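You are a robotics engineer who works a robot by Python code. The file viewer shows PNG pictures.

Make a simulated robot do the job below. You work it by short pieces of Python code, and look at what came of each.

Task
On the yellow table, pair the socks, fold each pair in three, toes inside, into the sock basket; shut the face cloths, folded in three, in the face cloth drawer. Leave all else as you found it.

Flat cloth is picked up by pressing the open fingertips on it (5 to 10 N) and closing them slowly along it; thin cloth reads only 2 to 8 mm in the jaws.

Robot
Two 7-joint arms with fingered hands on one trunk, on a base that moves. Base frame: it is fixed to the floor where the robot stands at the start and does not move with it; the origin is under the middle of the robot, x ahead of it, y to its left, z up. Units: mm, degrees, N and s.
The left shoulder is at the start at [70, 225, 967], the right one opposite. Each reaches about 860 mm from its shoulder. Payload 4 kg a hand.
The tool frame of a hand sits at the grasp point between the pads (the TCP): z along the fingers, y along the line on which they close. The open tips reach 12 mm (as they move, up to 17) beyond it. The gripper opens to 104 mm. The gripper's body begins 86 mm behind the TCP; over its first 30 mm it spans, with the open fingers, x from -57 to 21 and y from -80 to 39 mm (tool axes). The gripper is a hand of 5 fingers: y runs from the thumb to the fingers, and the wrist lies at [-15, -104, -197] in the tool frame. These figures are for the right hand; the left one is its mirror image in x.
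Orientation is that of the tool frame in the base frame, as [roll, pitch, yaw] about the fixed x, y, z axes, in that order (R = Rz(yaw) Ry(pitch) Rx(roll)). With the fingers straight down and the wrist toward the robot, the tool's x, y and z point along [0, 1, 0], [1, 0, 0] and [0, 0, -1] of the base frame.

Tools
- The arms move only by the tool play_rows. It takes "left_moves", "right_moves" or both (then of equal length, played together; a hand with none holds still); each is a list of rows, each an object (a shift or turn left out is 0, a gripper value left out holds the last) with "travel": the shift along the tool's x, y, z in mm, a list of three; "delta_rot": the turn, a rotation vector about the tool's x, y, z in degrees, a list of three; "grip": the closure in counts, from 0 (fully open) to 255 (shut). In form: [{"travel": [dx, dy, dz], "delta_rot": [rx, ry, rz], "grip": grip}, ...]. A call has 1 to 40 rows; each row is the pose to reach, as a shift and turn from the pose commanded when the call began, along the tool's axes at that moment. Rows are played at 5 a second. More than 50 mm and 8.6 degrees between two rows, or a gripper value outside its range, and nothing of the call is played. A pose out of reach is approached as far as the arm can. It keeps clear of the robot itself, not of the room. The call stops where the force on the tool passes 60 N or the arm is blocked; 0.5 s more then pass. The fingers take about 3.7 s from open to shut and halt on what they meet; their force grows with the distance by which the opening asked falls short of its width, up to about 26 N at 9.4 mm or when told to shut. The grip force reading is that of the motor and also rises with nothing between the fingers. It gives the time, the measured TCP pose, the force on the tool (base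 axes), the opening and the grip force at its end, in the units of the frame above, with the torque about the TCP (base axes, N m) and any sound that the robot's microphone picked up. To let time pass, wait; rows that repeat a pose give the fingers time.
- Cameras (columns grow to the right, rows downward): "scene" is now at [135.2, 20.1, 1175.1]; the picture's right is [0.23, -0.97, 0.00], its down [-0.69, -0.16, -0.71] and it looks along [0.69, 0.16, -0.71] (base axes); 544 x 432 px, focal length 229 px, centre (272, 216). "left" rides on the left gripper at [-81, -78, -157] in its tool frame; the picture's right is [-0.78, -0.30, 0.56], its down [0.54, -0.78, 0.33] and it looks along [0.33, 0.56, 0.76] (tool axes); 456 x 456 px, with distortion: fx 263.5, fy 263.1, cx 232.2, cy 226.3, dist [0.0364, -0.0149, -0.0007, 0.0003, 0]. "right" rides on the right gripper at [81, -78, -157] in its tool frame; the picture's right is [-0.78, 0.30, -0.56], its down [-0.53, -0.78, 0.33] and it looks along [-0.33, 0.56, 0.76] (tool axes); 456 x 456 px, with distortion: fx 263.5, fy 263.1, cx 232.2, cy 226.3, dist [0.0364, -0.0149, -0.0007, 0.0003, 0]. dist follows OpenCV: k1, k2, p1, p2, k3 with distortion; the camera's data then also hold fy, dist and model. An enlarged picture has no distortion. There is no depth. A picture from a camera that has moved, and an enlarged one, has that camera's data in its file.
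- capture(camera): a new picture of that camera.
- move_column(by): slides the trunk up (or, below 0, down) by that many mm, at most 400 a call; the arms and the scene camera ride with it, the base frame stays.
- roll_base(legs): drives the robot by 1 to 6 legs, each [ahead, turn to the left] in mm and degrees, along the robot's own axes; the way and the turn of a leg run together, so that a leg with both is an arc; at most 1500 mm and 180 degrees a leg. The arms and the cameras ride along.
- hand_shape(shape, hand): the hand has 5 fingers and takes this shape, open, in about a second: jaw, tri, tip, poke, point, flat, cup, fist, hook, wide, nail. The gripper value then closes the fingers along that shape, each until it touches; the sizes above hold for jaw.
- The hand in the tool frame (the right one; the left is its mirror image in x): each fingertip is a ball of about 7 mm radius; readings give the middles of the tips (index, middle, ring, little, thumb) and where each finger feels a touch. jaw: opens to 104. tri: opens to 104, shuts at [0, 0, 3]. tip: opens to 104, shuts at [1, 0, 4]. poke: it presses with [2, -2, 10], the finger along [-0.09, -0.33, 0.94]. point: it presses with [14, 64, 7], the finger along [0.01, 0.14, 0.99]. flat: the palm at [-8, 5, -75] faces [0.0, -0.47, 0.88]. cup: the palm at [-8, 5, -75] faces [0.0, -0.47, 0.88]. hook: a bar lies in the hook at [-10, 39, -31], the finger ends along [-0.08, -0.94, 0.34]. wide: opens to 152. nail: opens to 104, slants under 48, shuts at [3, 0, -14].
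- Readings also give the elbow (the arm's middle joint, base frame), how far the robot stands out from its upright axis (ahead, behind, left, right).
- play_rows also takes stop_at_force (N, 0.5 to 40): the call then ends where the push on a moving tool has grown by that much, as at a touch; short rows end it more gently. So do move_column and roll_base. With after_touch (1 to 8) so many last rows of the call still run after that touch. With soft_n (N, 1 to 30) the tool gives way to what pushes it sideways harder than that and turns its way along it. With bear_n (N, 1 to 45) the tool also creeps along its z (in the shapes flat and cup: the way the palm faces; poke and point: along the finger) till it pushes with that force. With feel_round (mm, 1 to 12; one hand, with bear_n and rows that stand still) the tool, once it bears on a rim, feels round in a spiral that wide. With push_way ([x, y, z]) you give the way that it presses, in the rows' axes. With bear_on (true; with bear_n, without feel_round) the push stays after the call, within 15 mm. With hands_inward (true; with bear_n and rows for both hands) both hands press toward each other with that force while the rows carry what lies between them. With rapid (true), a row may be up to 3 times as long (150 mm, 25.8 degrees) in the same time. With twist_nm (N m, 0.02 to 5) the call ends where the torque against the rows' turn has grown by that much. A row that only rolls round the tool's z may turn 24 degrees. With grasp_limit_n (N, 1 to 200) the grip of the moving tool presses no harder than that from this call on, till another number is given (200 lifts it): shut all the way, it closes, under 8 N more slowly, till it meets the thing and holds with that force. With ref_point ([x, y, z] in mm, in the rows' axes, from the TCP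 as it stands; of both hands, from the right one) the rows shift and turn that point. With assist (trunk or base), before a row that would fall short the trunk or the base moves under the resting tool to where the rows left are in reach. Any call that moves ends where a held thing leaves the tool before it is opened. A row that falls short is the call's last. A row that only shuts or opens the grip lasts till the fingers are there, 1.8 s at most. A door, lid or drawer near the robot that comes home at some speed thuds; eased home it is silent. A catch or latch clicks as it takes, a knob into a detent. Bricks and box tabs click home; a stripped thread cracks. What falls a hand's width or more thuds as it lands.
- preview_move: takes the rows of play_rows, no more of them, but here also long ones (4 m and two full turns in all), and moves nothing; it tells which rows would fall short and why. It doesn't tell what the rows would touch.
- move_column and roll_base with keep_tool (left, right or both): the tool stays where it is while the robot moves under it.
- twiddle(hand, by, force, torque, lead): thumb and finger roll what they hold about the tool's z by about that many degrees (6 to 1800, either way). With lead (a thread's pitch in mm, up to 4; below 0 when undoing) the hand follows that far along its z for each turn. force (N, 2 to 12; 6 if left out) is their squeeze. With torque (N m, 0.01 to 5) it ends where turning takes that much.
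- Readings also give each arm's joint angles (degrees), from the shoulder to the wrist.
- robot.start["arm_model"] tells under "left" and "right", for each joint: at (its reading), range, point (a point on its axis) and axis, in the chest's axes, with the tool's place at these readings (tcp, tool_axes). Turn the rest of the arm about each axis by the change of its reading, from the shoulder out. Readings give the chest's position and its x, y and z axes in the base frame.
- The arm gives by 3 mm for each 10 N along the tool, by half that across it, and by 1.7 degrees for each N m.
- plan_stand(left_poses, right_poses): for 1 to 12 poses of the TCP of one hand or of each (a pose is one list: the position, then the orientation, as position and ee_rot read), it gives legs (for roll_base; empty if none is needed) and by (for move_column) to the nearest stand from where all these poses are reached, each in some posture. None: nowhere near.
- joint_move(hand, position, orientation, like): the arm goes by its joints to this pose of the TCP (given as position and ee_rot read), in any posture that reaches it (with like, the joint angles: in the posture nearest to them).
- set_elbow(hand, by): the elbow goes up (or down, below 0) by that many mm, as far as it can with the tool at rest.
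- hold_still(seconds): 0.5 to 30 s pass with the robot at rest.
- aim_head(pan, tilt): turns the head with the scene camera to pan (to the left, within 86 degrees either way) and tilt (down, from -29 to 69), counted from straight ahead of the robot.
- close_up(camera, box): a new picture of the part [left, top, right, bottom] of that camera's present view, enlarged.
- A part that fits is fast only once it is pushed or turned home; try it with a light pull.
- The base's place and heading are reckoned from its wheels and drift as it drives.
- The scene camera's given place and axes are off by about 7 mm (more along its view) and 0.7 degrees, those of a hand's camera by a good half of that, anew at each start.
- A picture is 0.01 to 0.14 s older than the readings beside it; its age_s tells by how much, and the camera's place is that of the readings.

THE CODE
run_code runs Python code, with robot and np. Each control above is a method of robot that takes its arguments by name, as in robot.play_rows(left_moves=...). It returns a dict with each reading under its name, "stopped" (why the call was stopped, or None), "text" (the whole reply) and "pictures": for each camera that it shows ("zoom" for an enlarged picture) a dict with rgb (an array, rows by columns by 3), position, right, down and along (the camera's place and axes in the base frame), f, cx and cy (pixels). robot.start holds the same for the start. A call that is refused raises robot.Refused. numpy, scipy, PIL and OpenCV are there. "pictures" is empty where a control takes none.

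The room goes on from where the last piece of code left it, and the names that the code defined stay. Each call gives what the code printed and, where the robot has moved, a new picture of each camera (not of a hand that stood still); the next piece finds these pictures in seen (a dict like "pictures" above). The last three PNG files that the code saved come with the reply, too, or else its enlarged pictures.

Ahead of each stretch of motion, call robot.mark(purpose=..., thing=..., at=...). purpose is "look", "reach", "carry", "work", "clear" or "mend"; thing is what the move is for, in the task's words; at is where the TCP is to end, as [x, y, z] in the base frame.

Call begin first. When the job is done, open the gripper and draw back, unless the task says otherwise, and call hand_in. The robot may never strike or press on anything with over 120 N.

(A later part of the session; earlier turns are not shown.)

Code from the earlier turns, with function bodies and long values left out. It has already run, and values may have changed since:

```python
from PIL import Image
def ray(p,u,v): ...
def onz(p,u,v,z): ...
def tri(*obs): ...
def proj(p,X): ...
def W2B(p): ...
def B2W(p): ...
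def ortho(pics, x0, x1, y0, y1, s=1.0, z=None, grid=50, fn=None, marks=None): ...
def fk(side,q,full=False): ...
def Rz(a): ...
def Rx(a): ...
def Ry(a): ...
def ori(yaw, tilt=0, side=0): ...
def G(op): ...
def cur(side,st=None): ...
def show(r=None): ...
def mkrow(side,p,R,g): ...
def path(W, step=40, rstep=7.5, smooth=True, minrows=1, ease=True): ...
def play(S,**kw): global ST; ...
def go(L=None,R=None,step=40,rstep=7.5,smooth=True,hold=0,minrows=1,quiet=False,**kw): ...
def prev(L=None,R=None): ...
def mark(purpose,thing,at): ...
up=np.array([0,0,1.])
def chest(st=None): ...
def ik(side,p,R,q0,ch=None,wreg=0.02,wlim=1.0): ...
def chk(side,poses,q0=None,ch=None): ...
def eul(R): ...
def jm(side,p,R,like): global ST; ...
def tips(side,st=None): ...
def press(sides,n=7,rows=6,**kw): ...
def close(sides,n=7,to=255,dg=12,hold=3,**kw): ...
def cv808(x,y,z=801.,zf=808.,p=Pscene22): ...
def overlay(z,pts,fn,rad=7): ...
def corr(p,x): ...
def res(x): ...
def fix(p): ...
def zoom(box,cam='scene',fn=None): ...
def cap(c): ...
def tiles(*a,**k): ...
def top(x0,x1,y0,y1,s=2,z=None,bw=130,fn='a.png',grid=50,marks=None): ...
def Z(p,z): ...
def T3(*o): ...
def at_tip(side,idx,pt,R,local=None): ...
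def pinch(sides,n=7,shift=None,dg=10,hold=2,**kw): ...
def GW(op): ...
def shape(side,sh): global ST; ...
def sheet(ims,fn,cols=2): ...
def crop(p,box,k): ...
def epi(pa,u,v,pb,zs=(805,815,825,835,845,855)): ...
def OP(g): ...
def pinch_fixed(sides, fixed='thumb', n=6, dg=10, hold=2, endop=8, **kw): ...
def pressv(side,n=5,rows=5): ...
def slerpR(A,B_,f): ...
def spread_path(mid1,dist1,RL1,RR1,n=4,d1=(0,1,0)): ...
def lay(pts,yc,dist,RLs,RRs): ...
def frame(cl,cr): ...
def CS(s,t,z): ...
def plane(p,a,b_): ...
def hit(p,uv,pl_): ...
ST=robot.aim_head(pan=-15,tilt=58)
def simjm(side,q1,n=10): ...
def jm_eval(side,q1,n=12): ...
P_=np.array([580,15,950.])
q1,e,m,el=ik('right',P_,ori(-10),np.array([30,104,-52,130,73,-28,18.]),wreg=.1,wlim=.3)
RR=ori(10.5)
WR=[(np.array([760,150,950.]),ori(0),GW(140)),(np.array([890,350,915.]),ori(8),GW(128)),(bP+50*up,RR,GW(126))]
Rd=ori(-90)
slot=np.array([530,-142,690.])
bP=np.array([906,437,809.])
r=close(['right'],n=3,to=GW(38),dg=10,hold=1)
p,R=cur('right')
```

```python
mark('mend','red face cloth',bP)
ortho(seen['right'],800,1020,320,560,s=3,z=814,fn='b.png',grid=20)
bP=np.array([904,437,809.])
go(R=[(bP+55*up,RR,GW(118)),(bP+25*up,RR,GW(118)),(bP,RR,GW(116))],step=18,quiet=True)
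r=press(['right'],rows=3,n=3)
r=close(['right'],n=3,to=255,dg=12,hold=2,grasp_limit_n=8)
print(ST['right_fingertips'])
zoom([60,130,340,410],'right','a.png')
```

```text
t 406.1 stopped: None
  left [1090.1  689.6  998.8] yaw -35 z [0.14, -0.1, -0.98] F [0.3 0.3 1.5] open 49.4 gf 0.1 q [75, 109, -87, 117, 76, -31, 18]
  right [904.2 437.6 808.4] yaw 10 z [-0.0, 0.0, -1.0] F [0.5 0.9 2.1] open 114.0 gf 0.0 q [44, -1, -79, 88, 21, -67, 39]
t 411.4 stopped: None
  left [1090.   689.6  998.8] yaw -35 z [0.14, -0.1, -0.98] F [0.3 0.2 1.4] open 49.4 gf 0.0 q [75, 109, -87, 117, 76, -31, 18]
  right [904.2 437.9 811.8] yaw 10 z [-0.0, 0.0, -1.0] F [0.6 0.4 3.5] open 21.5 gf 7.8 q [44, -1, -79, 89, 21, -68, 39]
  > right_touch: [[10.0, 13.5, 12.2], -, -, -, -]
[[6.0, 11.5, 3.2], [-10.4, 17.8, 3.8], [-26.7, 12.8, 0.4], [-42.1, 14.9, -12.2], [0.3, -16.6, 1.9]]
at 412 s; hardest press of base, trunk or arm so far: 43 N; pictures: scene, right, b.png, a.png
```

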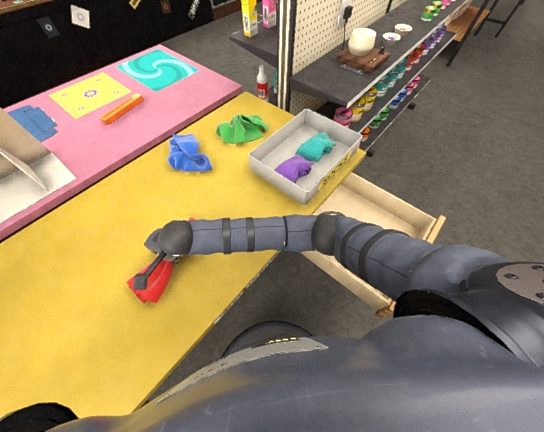

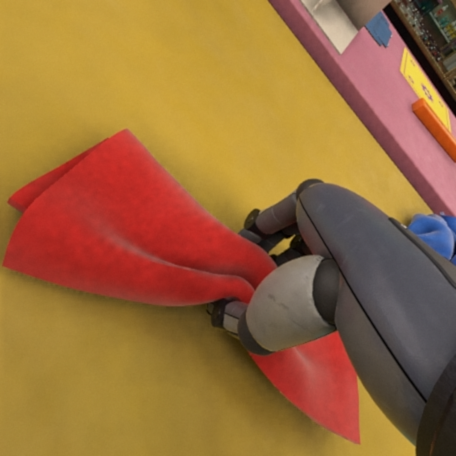

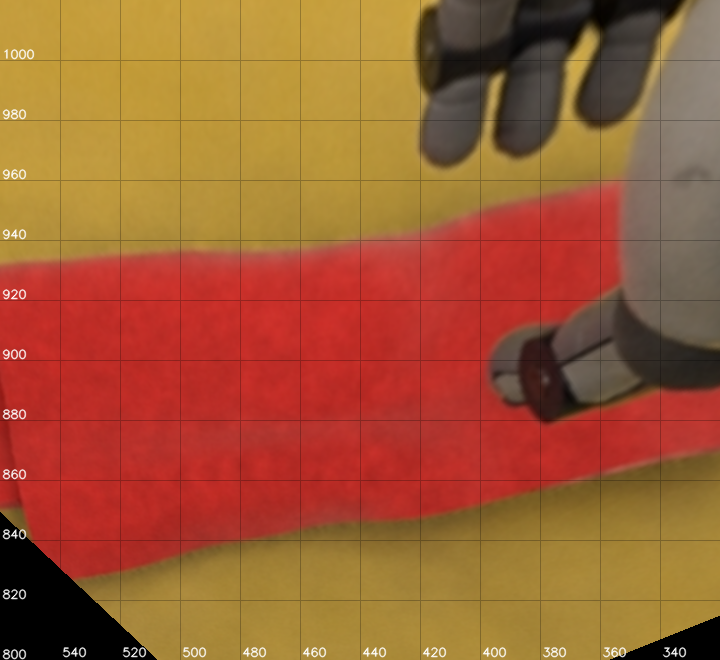

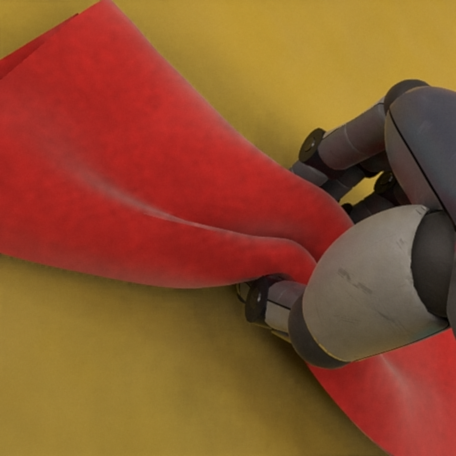

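```python
mark('carry','red face cloth',slot)
p,R=cur('right')
go(R=[(p+35*up,R),(p+[-15,-35,115],ori(5))],step=16,hold=1)
zoom([110,150,270,277],fn='a.png')
pl_=cap('left');Image.fromarray(pl_['rgb']).save('b.png')
```

```text
t 413.9 stopped: None
  left [1090.2  689.7  998.7] yaw -35 z [0.14, -0.1, -0.98] F [-0.  -0.3  0.9] open 49.4 gf 0.0 q [75, 109, -87, 117, 76, -32, 18]
  right [889.7 402.6 925.9] yaw 5 z [-0.01, -0.0, -1.0] F [-0.5  0.4  0.7] open 16.1 gf 7.8 q [51, 1, -70, 103, 28, -86, 42]
at 414 s; hardest press of base, trunk or arm so far: 43 N; pictures: scene, right, a.png, b.png
```

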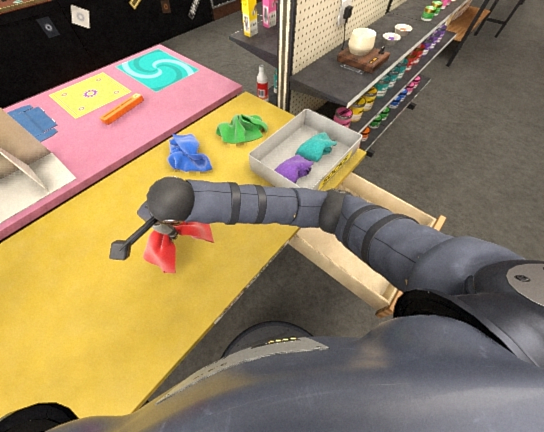

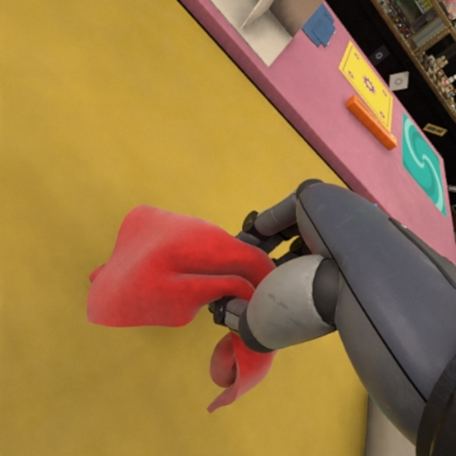

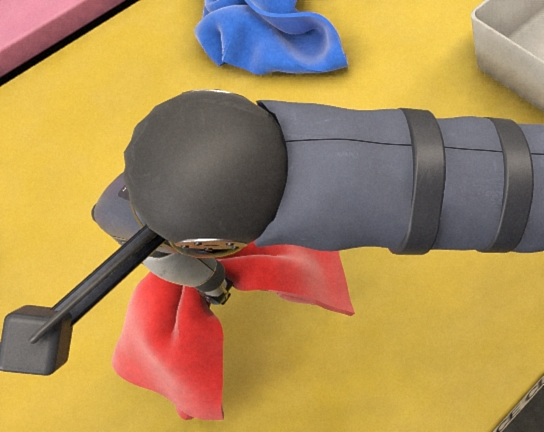

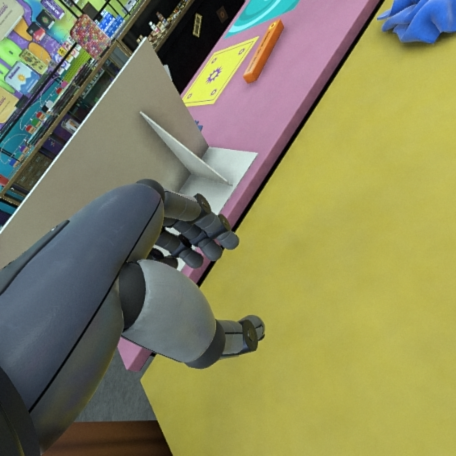

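```python
zs=zoom([135,205,225,277]);zr=zoom([70,190,300,420],'right');sheet([zs['rgb'],zr['rgb']],'a.png')
```

```text
at 414 s; hardest press of base, trunk or arm so far: 43 N; pictures: a.png
```

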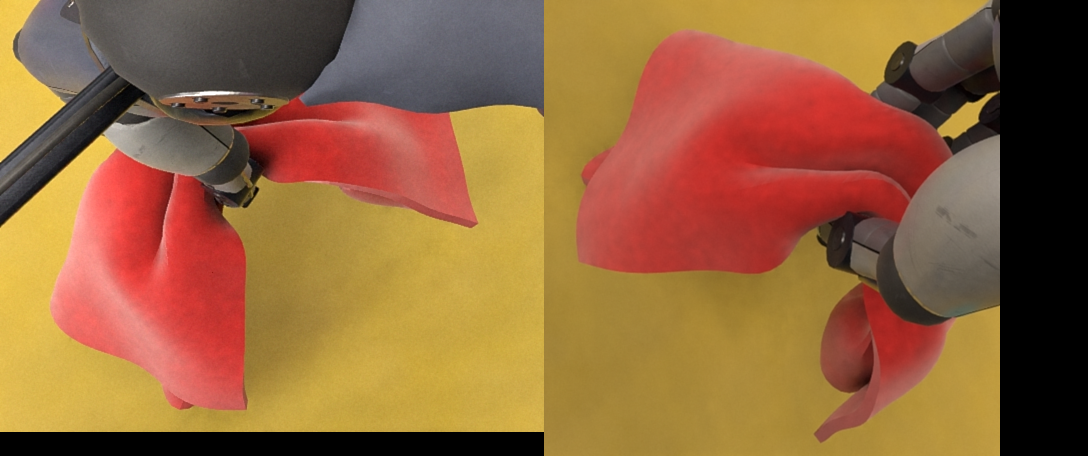

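```python
p,R=cur('right')
for a_,b_ in (((245,408),(36,262)),((474,224),(274,440)),((178,405),(40,178)),((54,315),(140,33))):
    X=T3((zs,*a_),(zr,*b_));print('   rel',R.T@(X-p))
```

```text
[827.7 459.8 862.8] [1.8, 1.8]
   rel [ 62.8 -56.2  63.3]
[813.9 344.8 867.3] [0.7, 0.7]
   rel [-50.6 -80.3  59.3]
[853.3 476.7 857.1] [1.9, 1.9]
   rel [ 77.3 -29.1  68.8]
[923.2 484.  865.2] [3.9, 3.9]
   rel [78.3 41.  60.2]
at 414 s; hardest press of base, trunk or arm so far: 43 N; pictures: none, as the robot has not moved
```

```python
slot=np.array([530,-140,690.]);Rd=ori(-91)
WR=[(np.array([800,270,955.]),ori(-20)),(np.array([640,130,950.]),ori(-55)),(np.array([545,-70,895.]),ori(-82)),(slot+130*up,Rd),(slot+35*up,Rd)]
r=prev(R=WR+[(slot,Rd)])
if 'fall short' not in r['text']:
    go(R=WR[:4],step=28,rstep=6,quiet=True)
    if not ST['stopped']: go(R=WR[4:],step=14,hold=1)
    zoom([310,170,450,281],fn='a.png')
```

```text
right hand would fall short: row 2, 3 (row 2: joint 4 at its end (1 is at the shoulder); short by 42.0 mm and 7.0 degrees; another posture of the arm reaches the last pose; with assist the robot looks for a place from which the rows are in reach)
right fingertips at the last pose, as now bent (base frame): [[556.0, 40.0, 683.0], [541.0, 29.0, 684.0], [523.0, 28.0, 686.0], [510.0, 24.0, 699.0], [541.0, 61.0, 685.0]]
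at 414 s; hardest press of base, trunk or arm so far: 43 N; pictures: scene
```

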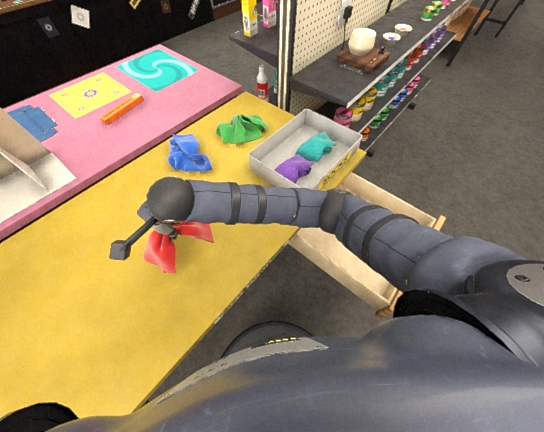

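```python
WR=[(np.array([800,230,965.]),ori(-15)),(np.array([655,40,972.]),ori(-42)),(np.array([555,-105,900.]),ori(-78)),(slot+130*up,Rd),(slot+35*up,Rd)]
r=prev(R=WR+[(slot,Rd)])
if 'fall short' not in r['text']:
    go(R=WR[:4],step=28,rstep=6,quiet=True)
    if not ST['stopped'] and 'out of reach' not in ST['text']: go(R=WR[4:],step=14,hold=1)
    else: show()
    zoom([310,170,450,281],fn='a.png')
```

```text
every row is in reach
right fingertips at the last pose, as now bent (base frame): [[556.0, 40.0, 683.0], [541.0, 29.0, 684.0], [523.0, 28.0, 686.0], [510.0, 24.0, 699.0], [541.0, 61.0, 685.0]]
t 422.4 stopped: None
  left [1090.   689.4  999. ] yaw -35 z [0.14, -0.1, -0.98] F [-0.  -0.1 -0.4] open 49.4 gf 0.0 q [75, 109, -87, 117, 76, -31, 18]
  right [ 529.9 -140.1  724.8] yaw -91 z [-0.0, -0.0, -1.0] F [-0.4  1.   0.3] open 8.5 gf 7.6 q [10, 62, -39, 93, 17, -64, 95]
at 423 s; hardest press of base, trunk or arm so far: 43 N; pictures: scene, right, a.png
```

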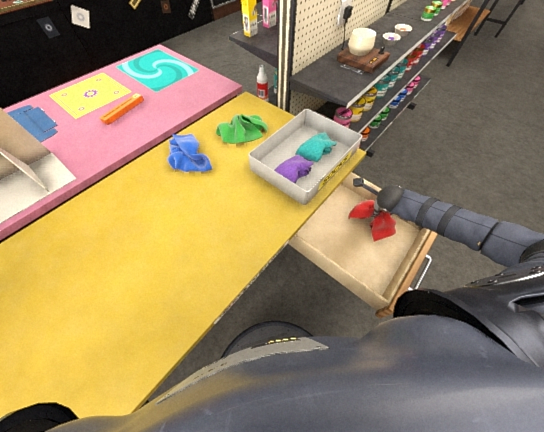

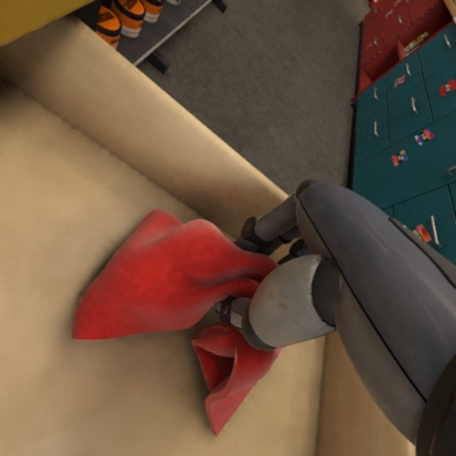

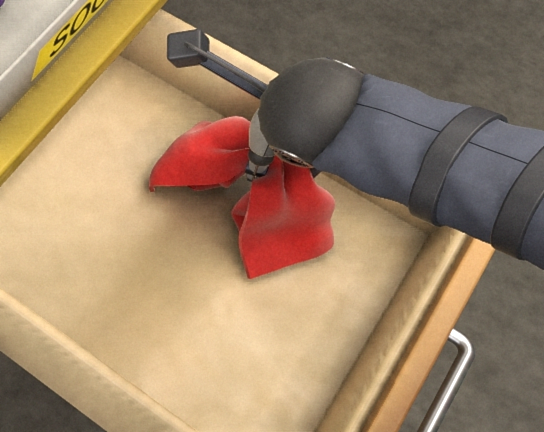

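```python
go(R=[(slot+2*up,Rd)],step=6,hold=1,stop_at_force=6)
zoom([330,180,430,259],fn='a.png')
```

```text
t 424.4 stopped: None
  left [1090.   689.7  998.9] yaw -35 z [0.14, -0.1, -0.98] F [-0.  -0.1 -0.3] open 49.4 gf 0.1 q [75, 109, -87, 117, 76, -31, 18]
  right [ 530.3 -140.7  693.5] yaw -91 z [-0.0, -0.0, -1.0] F [0.8 0.2 4. ] open 8.5 gf 8.4 q [10, 58, -40, 87, 14, -61, 95]
at 424 s; hardest press of base, trunk or arm so far: 43 N; pictures: scene, right, a.png
```

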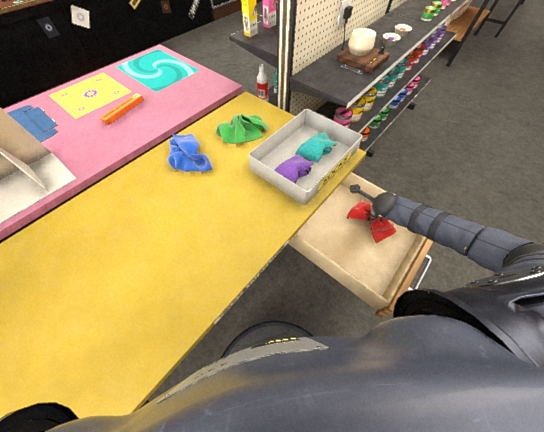

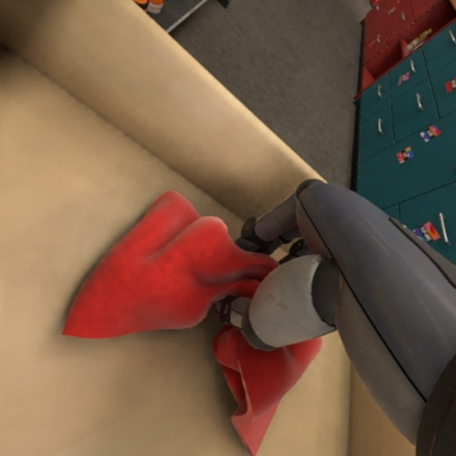

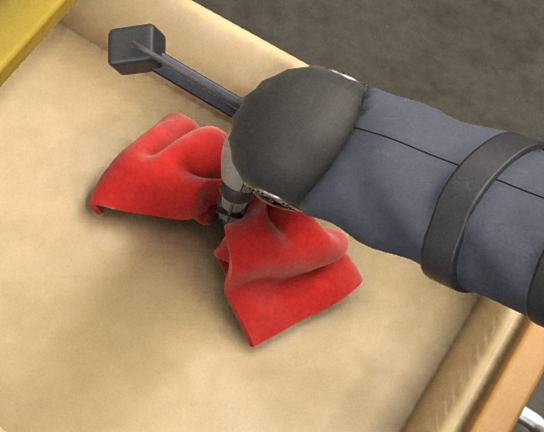

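```python
p,R=cur('right')
mark('clear','red face cloth',p+[0,30,150])
go(R=[(p+[0,3,1],R,GW(40)),(p+[0,16,2],R,GW(88))],step=10,smooth=False,quiet=True)
go(R=[(p+[0,20,55],R,GW(92)),(p+[10,40,150],ori(-80),GW(100))],step=22)
zs=zoom([320,175,440,270],fn='a.png');ortho(zs,340,720,-240,100,s=2,z=688,fn='b.png')
```

```text
t 430.2 stopped: None
  left [1090.   689.4  998.9] yaw -35 z [0.14, -0.1, -0.98] F [ 0.7 -0.6 -0.3] open 49.4 gf 0.1 q [75, 109, -87, 117, 76, -32, 18]
  right [ 540.2 -100.4  843.5] yaw -80 z [-0.0, -0.0, -1.0] F [ 0.3 -1.4 -0.1] open 96.5 gf 0.1 q [8, 78, -34, 116, 28, -70, 91]
at 430 s; hardest press of base, trunk or arm so far: 43 N; pictures: scene, right, a.png, b.png
```

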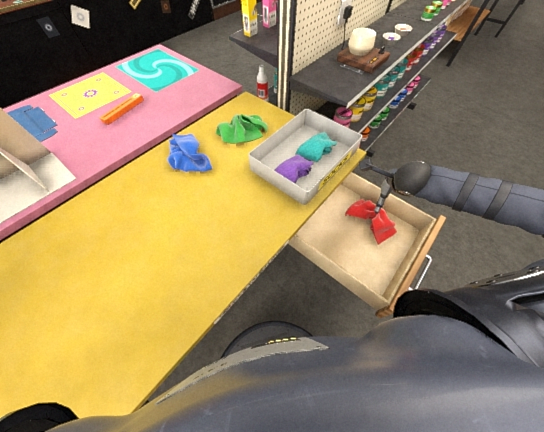

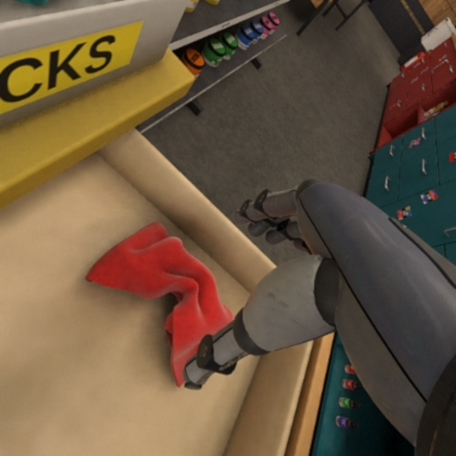

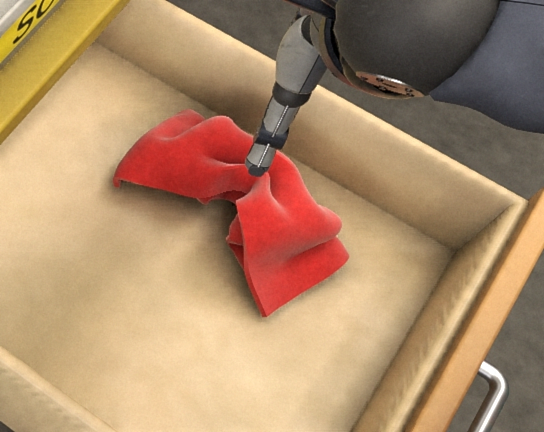

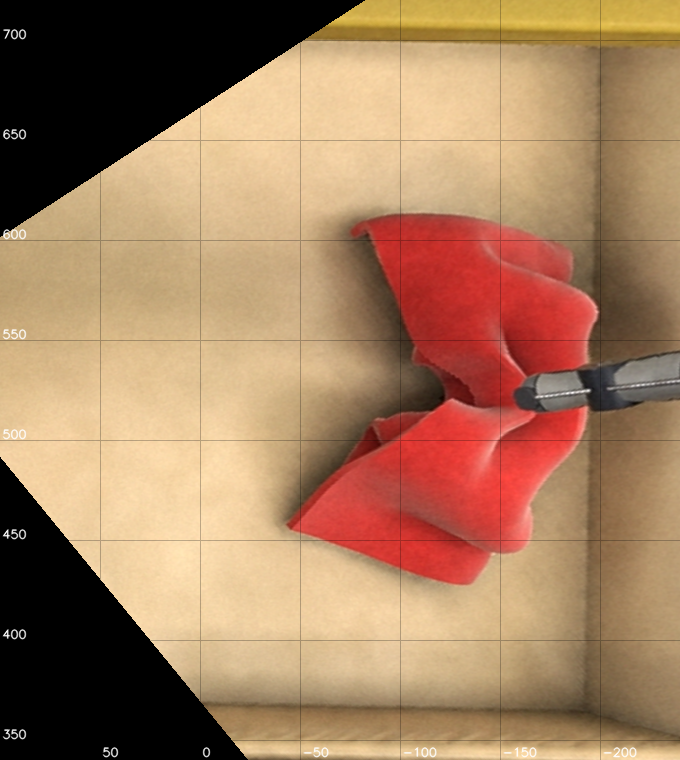

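```python
zr=zoom([70,205,260,395],'right');zs=zoom([340,192,410,248]);sheet([zs['rgb'],zr['rgb']],'a.png')
```

```text
at 430 s; hardest press of base, trunk or arm so far: 43 N; pictures: a.png
```

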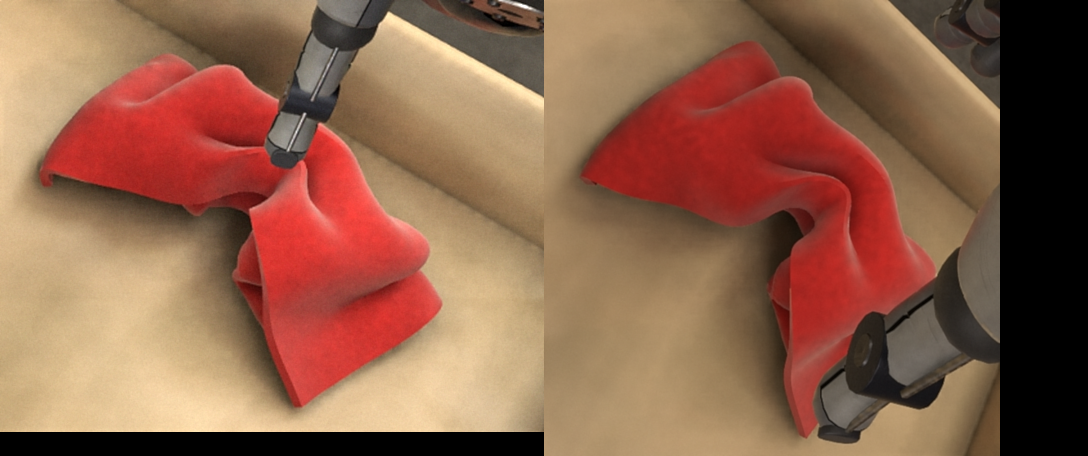

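```python
T3((zs,298,405),(zr,262,435));T3((zs,250,209),(zr,249,250));T3((zs,234,276),(zr,226,288));T3((zs,43,176),(zr,38,178));T3((zs,272,350),(zr,243,375));T3((zs,190,65),(zr,208,42))
print(epi(zs,262,290,zr,(690,700,710,720)))
```

```text
[458.6 -46.6 682.7] [2.9, 2.9]
[523.4 -98.  720.6] [3.3, 3.3]
[512.1 -88.3 684. ] [3.2, 3.2]
[610.2 -75.3 693.4] [3.8, 3.8]
[481.4 -62.5 684.7] [4.1, 4.1]
[ 591.1 -185.   683.8] [8.6, 8.6]
[(690, [262.0, 308.0], [496.0, -88.0]), (700, [261.0, 321.0], [497.0, -80.0]), (710, [261.0, 336.0], [497.0, -73.0]), (720, [260.0, 352.0], [497.0, -66.0])]
at 430 s; hardest press of base, trunk or arm so far: 43 N; pictures: none, as the robot has not moved
```

```python
RR=ori(-96,1.5);th=[0,-27,3]
e=at_tip('right',4,[463,-57,694],RR,th)
mark('mend','red face cloth',e)
shape('right','jaw');g=G(40)
go(R=[(e+[10,-5,75],RR,G(50)),(e+28*up,RR,g)],step=30,quiet=True)
ortho(cap('right'),400,560,-170,-10,s=3,z=685,fn='b.png',marks=tips('right'),grid=20)
```

```text
at 434 s; hardest press of base, trunk or arm so far: 43 N; pictures: scene, right, b.png
```

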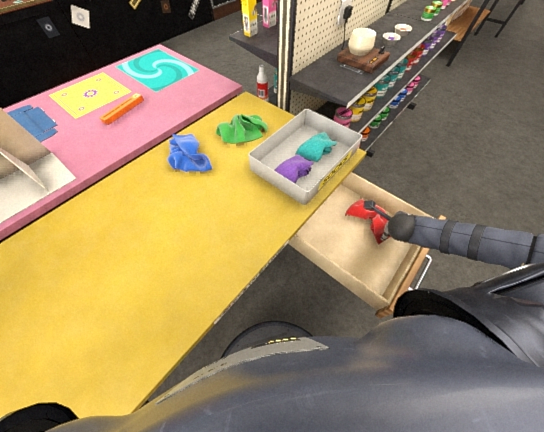

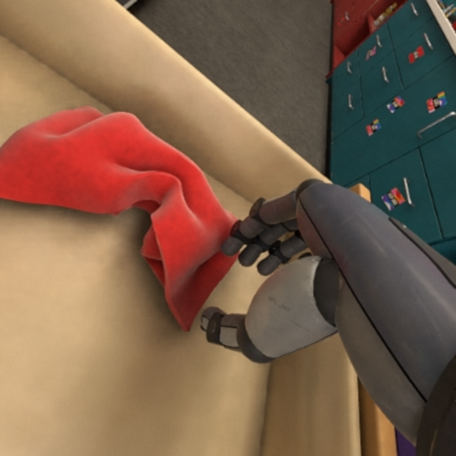

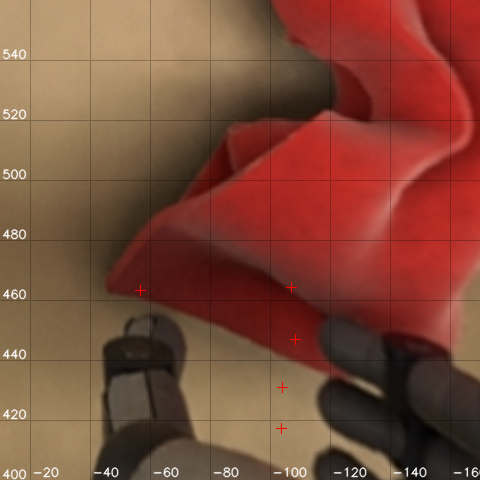

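```python
e=e+[6,-1,0]
go(R=[(e+8*up,RR,g),(e-1*up,RR,g)],step=12,quiet=True)
r=press(['right'],n=8,rows=7);print(tips('right'))
r=pinch(['right'],n=8,shift={'right':4},grasp_limit_n=16)
zoom([130,190,310,370],'right','a.png')
```

```text
t 437.2 stopped: None
  left [1089.9  690.2  998.8] yaw -35 z [0.14, -0.1, -0.98] F [1.5 0.5 1.9] open 49.4 gf 0.1 q [75, 109, -87, 117, 76, -31, 18]
  right [466.3 -85.6 695.5] yaw -96 z [0.0, -0.04, -1.0] F [-0.8 -0.5  7.6] open 38.8 gf 0.0 q [-2, 66, -43, 101, 8, -66, 115]
[[ 468.8 -114.   693.3]
 [ 452.3 -111.1  693.1]
 [ 435.8 -109.3  695.2]
 [ 421.4 -109.3  707. ]
 [ 469.9  -58.5  692. ]]
t 440.3 stopped: None
  left [1089.9  690.3  998.8] yaw -35 z [0.14, -0.11, -0.98] F [1.5 0.7 2. ] open 49.4 gf 0.0 q [75, 109, -87, 117, 76, -31, 18]
  right [466.1 -89.7 695.8] yaw -96 z [0.0, -0.04, -1.0] F [-2.8 -0.4  8.9] open 6.1 gf 15.9 q [-2, 66, -42, 100, 8, -66, 115]
at 440 s; hardest press of base, trunk or arm so far: 43 N; pictures: scene, right, a.png
```

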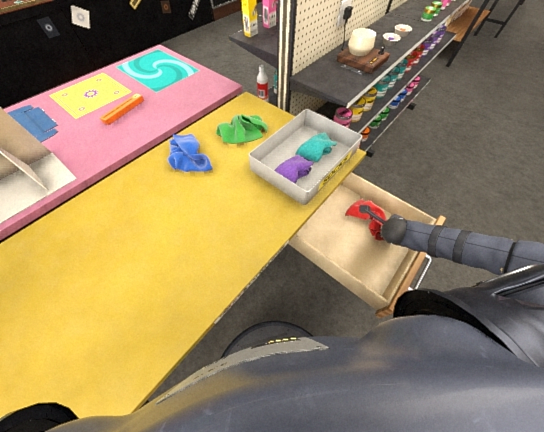

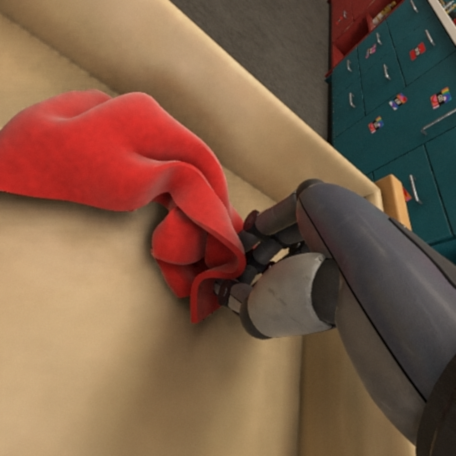

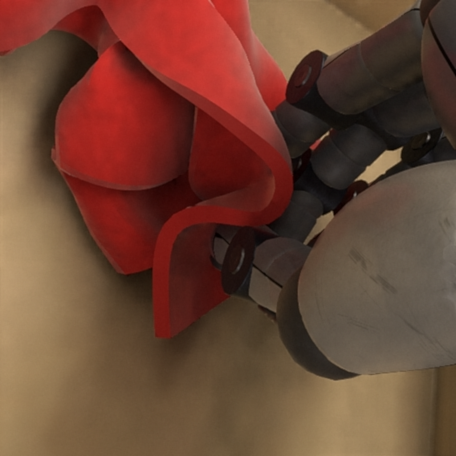

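```python
p,R=cur('right')
go(R=[(p+38*up,R)],step=12,hold=1)
zoom([110,170,330,390],'right','a.png')
```

```text
t 441.8 stopped: None
  left [1090.   689.5  999. ] yaw -35 z [0.14, -0.1, -0.98] F [2.5 0.6 3. ] open 49.4 gf 0.1 q [75, 109, -87, 117, 76, -31, 18]
  right [465.7 -89.4 730.3] yaw -96 z [0.0, -0.03, -1.0] F [ 1.5 -0.3  0.1] open 2.2 gf 16.3 q [-3, 71, -40, 107, 12, -68, 115]
at 442 s; hardest press of base, trunk or arm so far: 43 N; pictures: scene, right, a.png
```

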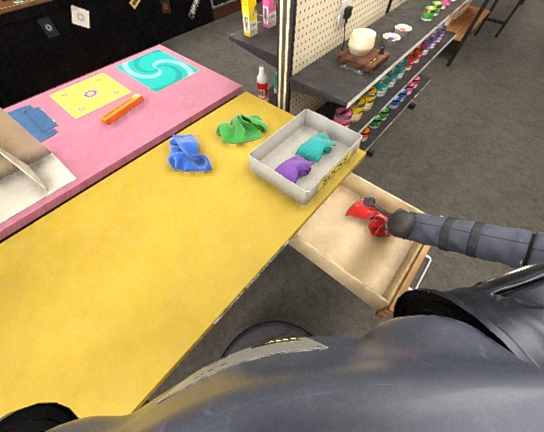

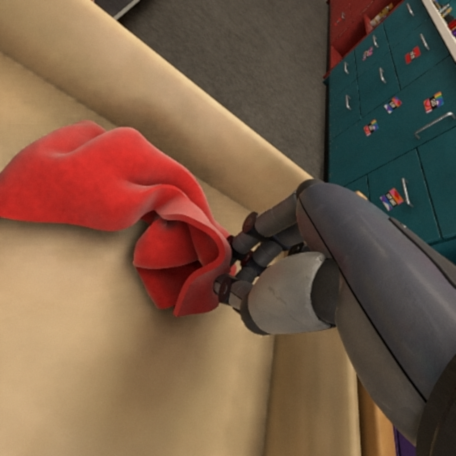

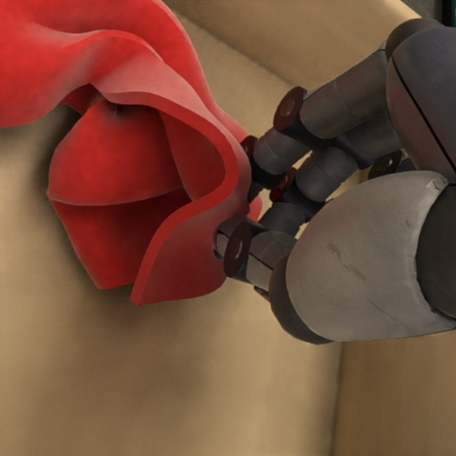

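```python
zA=zoom([115,180,275,340],'right')
p,R=cur('right')
go(R=[(p+[12,22,32],ori(-110),G(40))],step=14)
zB=zoom([135,170,295,330],'right');zs=zoom([352,200,402,240])
sheet([zA['rgb'],zB['rgb'],zs['rgb']],'a.png',cols=3)
```

```text
t 444.0 stopped: None
  left [1089.9  689.4  999. ] yaw -35 z [0.14, -0.1, -0.98] F [2.5 0.6 3. ] open 49.4 gf 0.1 q [75, 109, -87, 117, 76, -31, 18]
  right [478.  -68.2 762.2] yaw -110 z [0.0, 0.0, -1.0] F [-1.  -0.7  0.6] open 38.9 gf 0.1 q [1, 69, -37, 112, 20, -84, 120]
at 444 s; hardest press of base, trunk or arm so far: 43 N; pictures: scene, right, a.png
```

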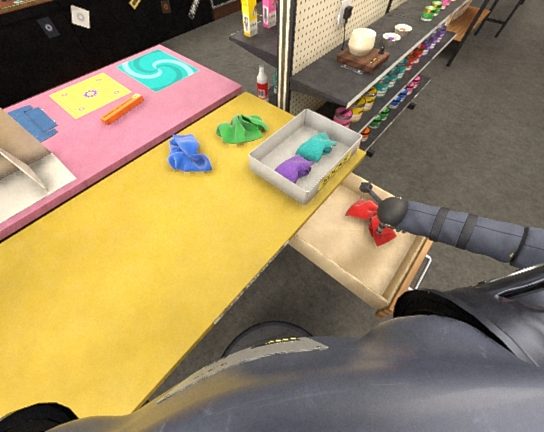

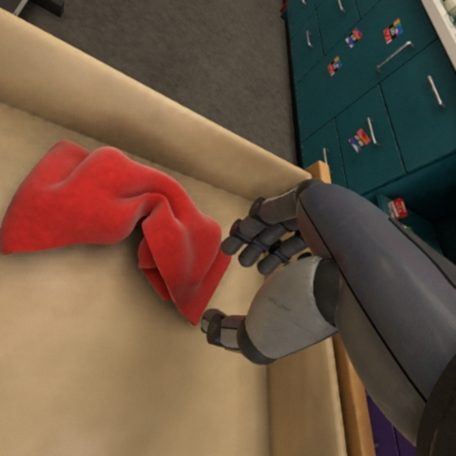

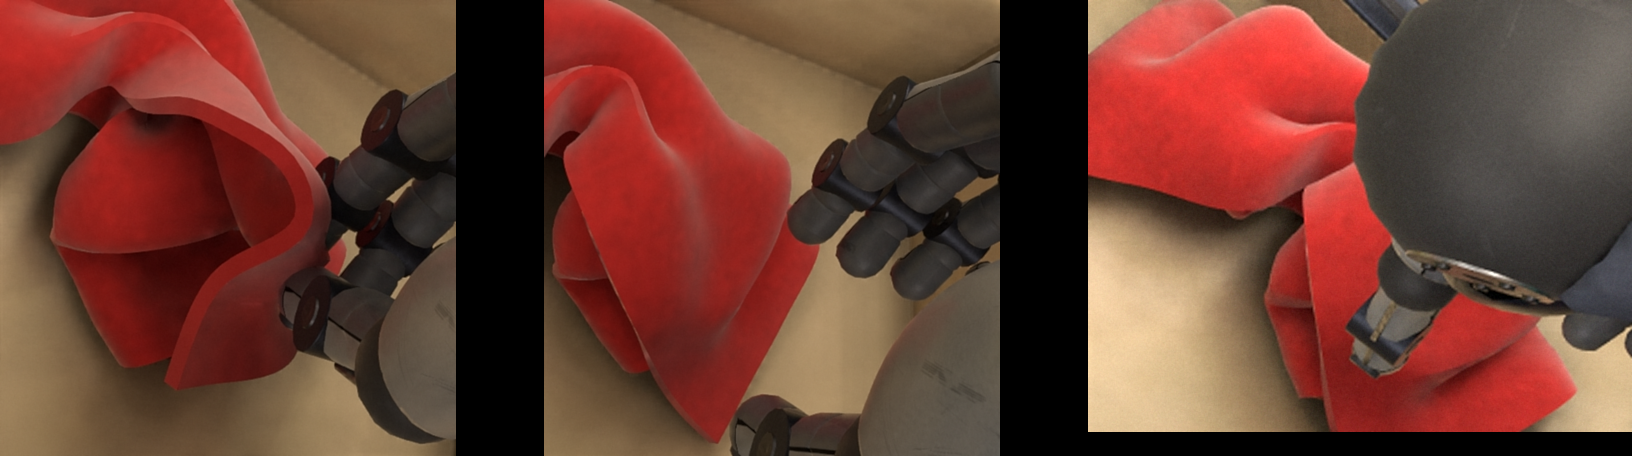

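```python
zs=zoom([358,205,408,245]);zB=zoom([120,180,280,340],'right');sheet([zs['rgb'],zB['rgb']],'a.png')
ortho(zB,400,560,-170,-10,s=3,z=700,fn='b.png',grid=20);ortho(zs,400,560,-170,-10,s=3,z=700,fn='c.png',grid=20)
```

```text
at 444 s; hardest press of base, trunk or arm so far: 43 N; pictures: a.png, b.png, c.png
```

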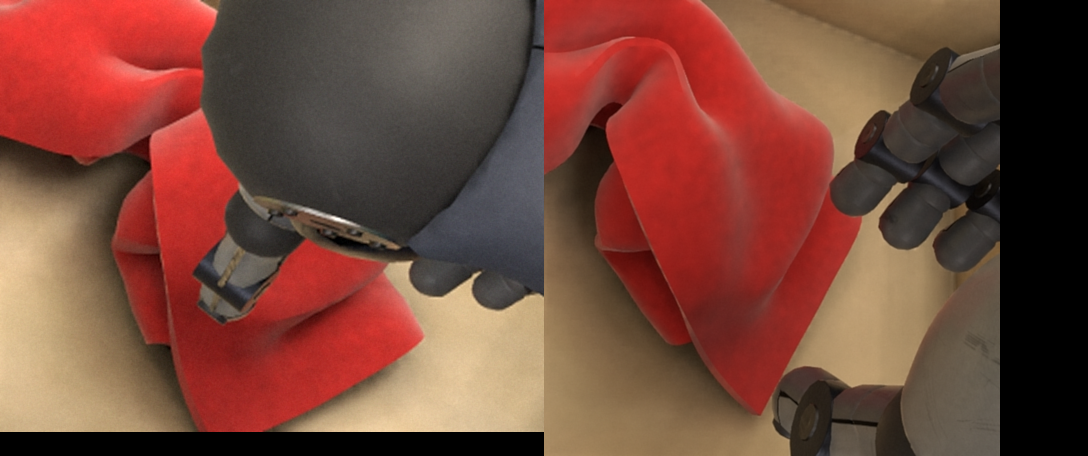

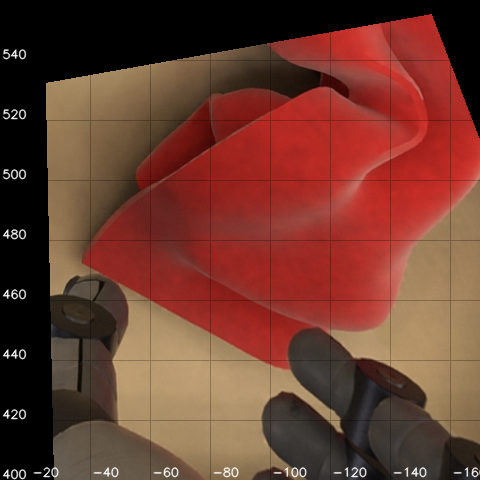

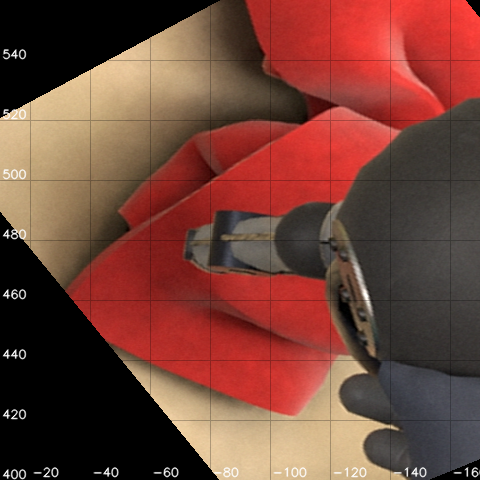

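```python
RR=ori(-88,1.5);g=G(42);e=np.array([596,-112,697.])
go(R=[(e+[-40,15,62],ori(-96),g),(e+42*up,RR,g)],step=30,quiet=True)
ortho(cap('right'),520,680,-210,-40,s=3,z=688,fn='b.png',marks=tips('right'),grid=20)
```

```text
at 446 s; hardest press of base, trunk or arm so far: 43 N; pictures: scene, right, b.png
```

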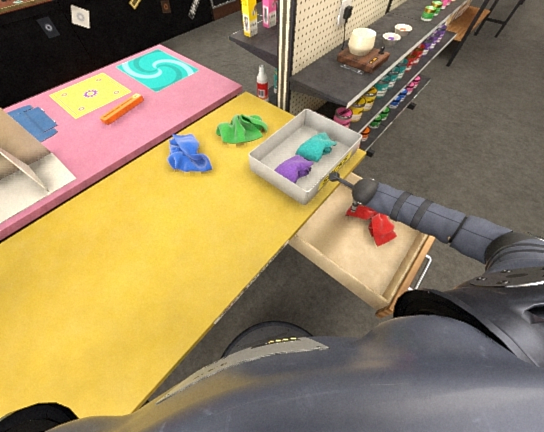

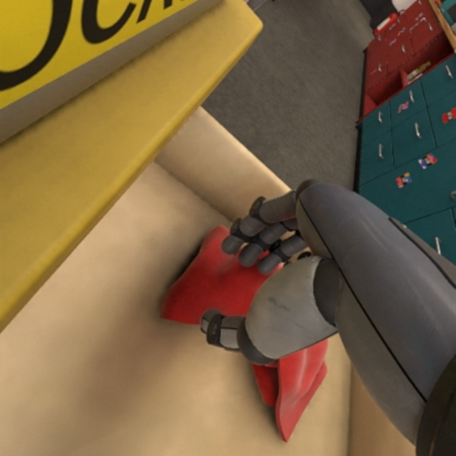

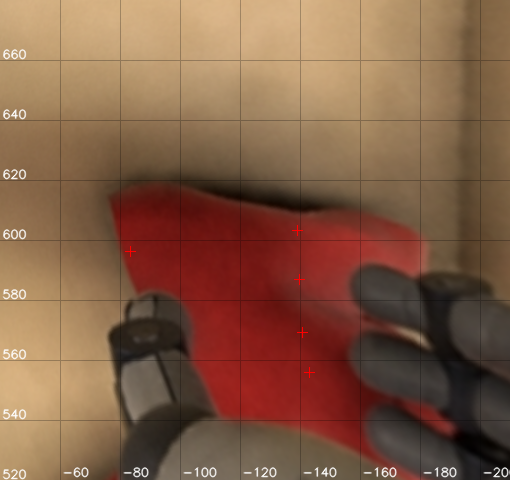

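```python
e=np.array([596,-119,700.])
go(R=[(e,RR,g)],step=12,quiet=True)
r=press(['right'],n=8,rows=6);print(tips('right'))
r=pinch(['right'],n=8,shift={'right':2},grasp_limit_n=16)
zoom([130,190,310,370],'right','a.png')
```

```text
t 448.5 stopped: None
  left [1090.   690.5  998.8] yaw -35 z [0.14, -0.11, -0.98] F [2.5 0.5 2.9] open 49.4 gf 0.0 q [75, 109, -87, 117, 76, -31, 18]
  right [ 596.3 -118.8  700.1] yaw -88 z [-0.0, -0.03, -1.0] F [-1.6  0.6  6.6] open 40.5 gf 0.0 q [18, 51, -45, 87, 10, -67, 94]
[[ 602.4 -146.5  697.3]
 [ 586.1 -147.6  696.9]
 [ 570.5 -148.   701.2]
 [ 555.6 -150.3  713.5]
 [ 596.   -90.6  695.6]]
t 452.4 stopped: None
  left [1089.9  690.   998.9] yaw -35 z [0.14, -0.1, -0.98] F [2.4 0.5 2.9] open 49.4 gf 0.1 q [75, 109, -87, 117, 76, -31, 18]
  right [ 596.1 -122.6  698.2] yaw -88 z [-0.01, -0.03, -1.0] F [-0.5 -1.4  7.7] open 12.5 gf 15.7 q [18, 50, -45, 86, 10, -67, 93]
at 452 s; hardest press of base, trunk or arm so far: 43 N; pictures: scene, right, a.png
```

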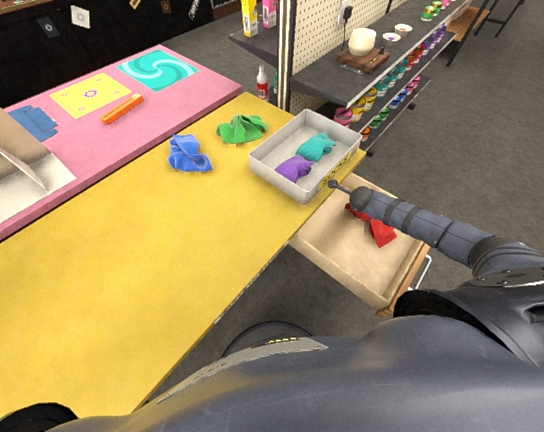

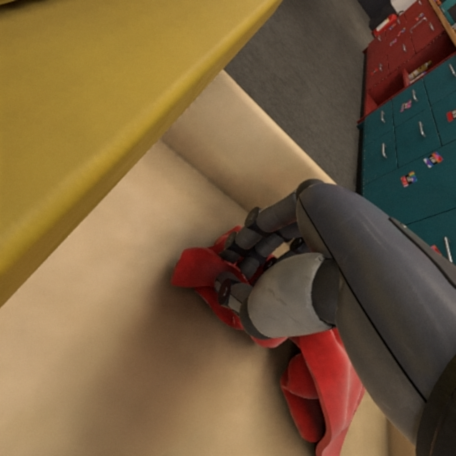

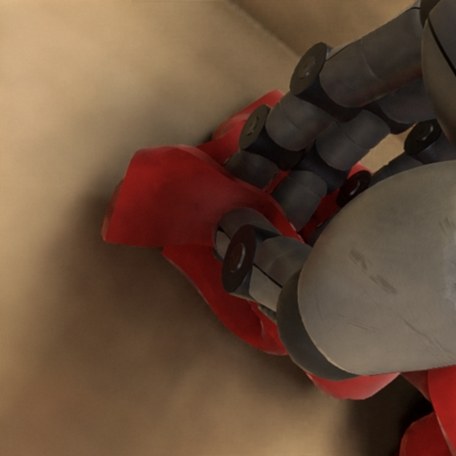

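```python
import inspect
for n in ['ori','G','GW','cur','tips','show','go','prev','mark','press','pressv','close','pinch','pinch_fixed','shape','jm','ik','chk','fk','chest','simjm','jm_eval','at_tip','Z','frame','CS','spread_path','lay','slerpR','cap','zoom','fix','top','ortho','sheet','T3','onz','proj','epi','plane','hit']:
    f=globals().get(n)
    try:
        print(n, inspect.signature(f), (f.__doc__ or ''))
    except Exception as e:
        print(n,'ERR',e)
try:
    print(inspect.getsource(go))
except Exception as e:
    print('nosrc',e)
show()
a=cap('scene'); b=cap('right')
from PIL import Image
Image.fromarray(a['rgb']).resize((1088,864),Image.LANCZOS).save('s.png')
Image.fromarray(b['rgb']).resize((912,912),Image.LANCZOS).save('r.png')
```

```text
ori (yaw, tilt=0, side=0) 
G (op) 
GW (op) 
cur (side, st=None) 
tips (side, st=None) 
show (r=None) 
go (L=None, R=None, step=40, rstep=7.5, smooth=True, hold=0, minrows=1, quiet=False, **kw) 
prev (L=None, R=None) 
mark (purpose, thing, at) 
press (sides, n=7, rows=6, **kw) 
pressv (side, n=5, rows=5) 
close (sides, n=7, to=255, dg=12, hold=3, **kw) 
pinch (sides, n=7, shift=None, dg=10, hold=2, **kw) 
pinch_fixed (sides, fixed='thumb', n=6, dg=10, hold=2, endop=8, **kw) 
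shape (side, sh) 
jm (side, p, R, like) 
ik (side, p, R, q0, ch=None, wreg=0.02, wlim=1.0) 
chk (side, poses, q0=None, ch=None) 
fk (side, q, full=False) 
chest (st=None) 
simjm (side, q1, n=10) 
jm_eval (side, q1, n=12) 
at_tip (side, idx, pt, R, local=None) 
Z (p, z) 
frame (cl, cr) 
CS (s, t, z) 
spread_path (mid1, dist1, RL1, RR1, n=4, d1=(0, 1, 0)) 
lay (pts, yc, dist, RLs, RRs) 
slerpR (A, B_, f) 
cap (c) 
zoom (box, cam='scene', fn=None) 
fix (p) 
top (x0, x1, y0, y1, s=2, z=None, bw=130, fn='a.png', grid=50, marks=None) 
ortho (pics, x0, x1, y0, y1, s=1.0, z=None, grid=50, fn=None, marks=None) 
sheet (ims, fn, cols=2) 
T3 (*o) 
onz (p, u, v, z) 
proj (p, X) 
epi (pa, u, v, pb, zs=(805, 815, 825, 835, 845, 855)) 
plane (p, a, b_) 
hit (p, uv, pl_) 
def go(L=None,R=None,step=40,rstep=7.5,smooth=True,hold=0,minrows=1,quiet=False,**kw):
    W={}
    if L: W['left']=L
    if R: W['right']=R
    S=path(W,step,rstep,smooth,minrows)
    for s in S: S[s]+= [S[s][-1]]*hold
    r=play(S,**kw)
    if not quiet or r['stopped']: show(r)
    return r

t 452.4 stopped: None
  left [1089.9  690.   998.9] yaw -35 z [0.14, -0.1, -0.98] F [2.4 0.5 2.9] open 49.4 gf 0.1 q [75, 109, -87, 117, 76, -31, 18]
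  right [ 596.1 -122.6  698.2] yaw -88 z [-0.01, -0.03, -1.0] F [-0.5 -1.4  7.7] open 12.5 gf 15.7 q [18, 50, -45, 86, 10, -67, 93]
at 452 s; hardest press of base, trunk or arm so far: 43 N; pictures: s.png, r.png
```

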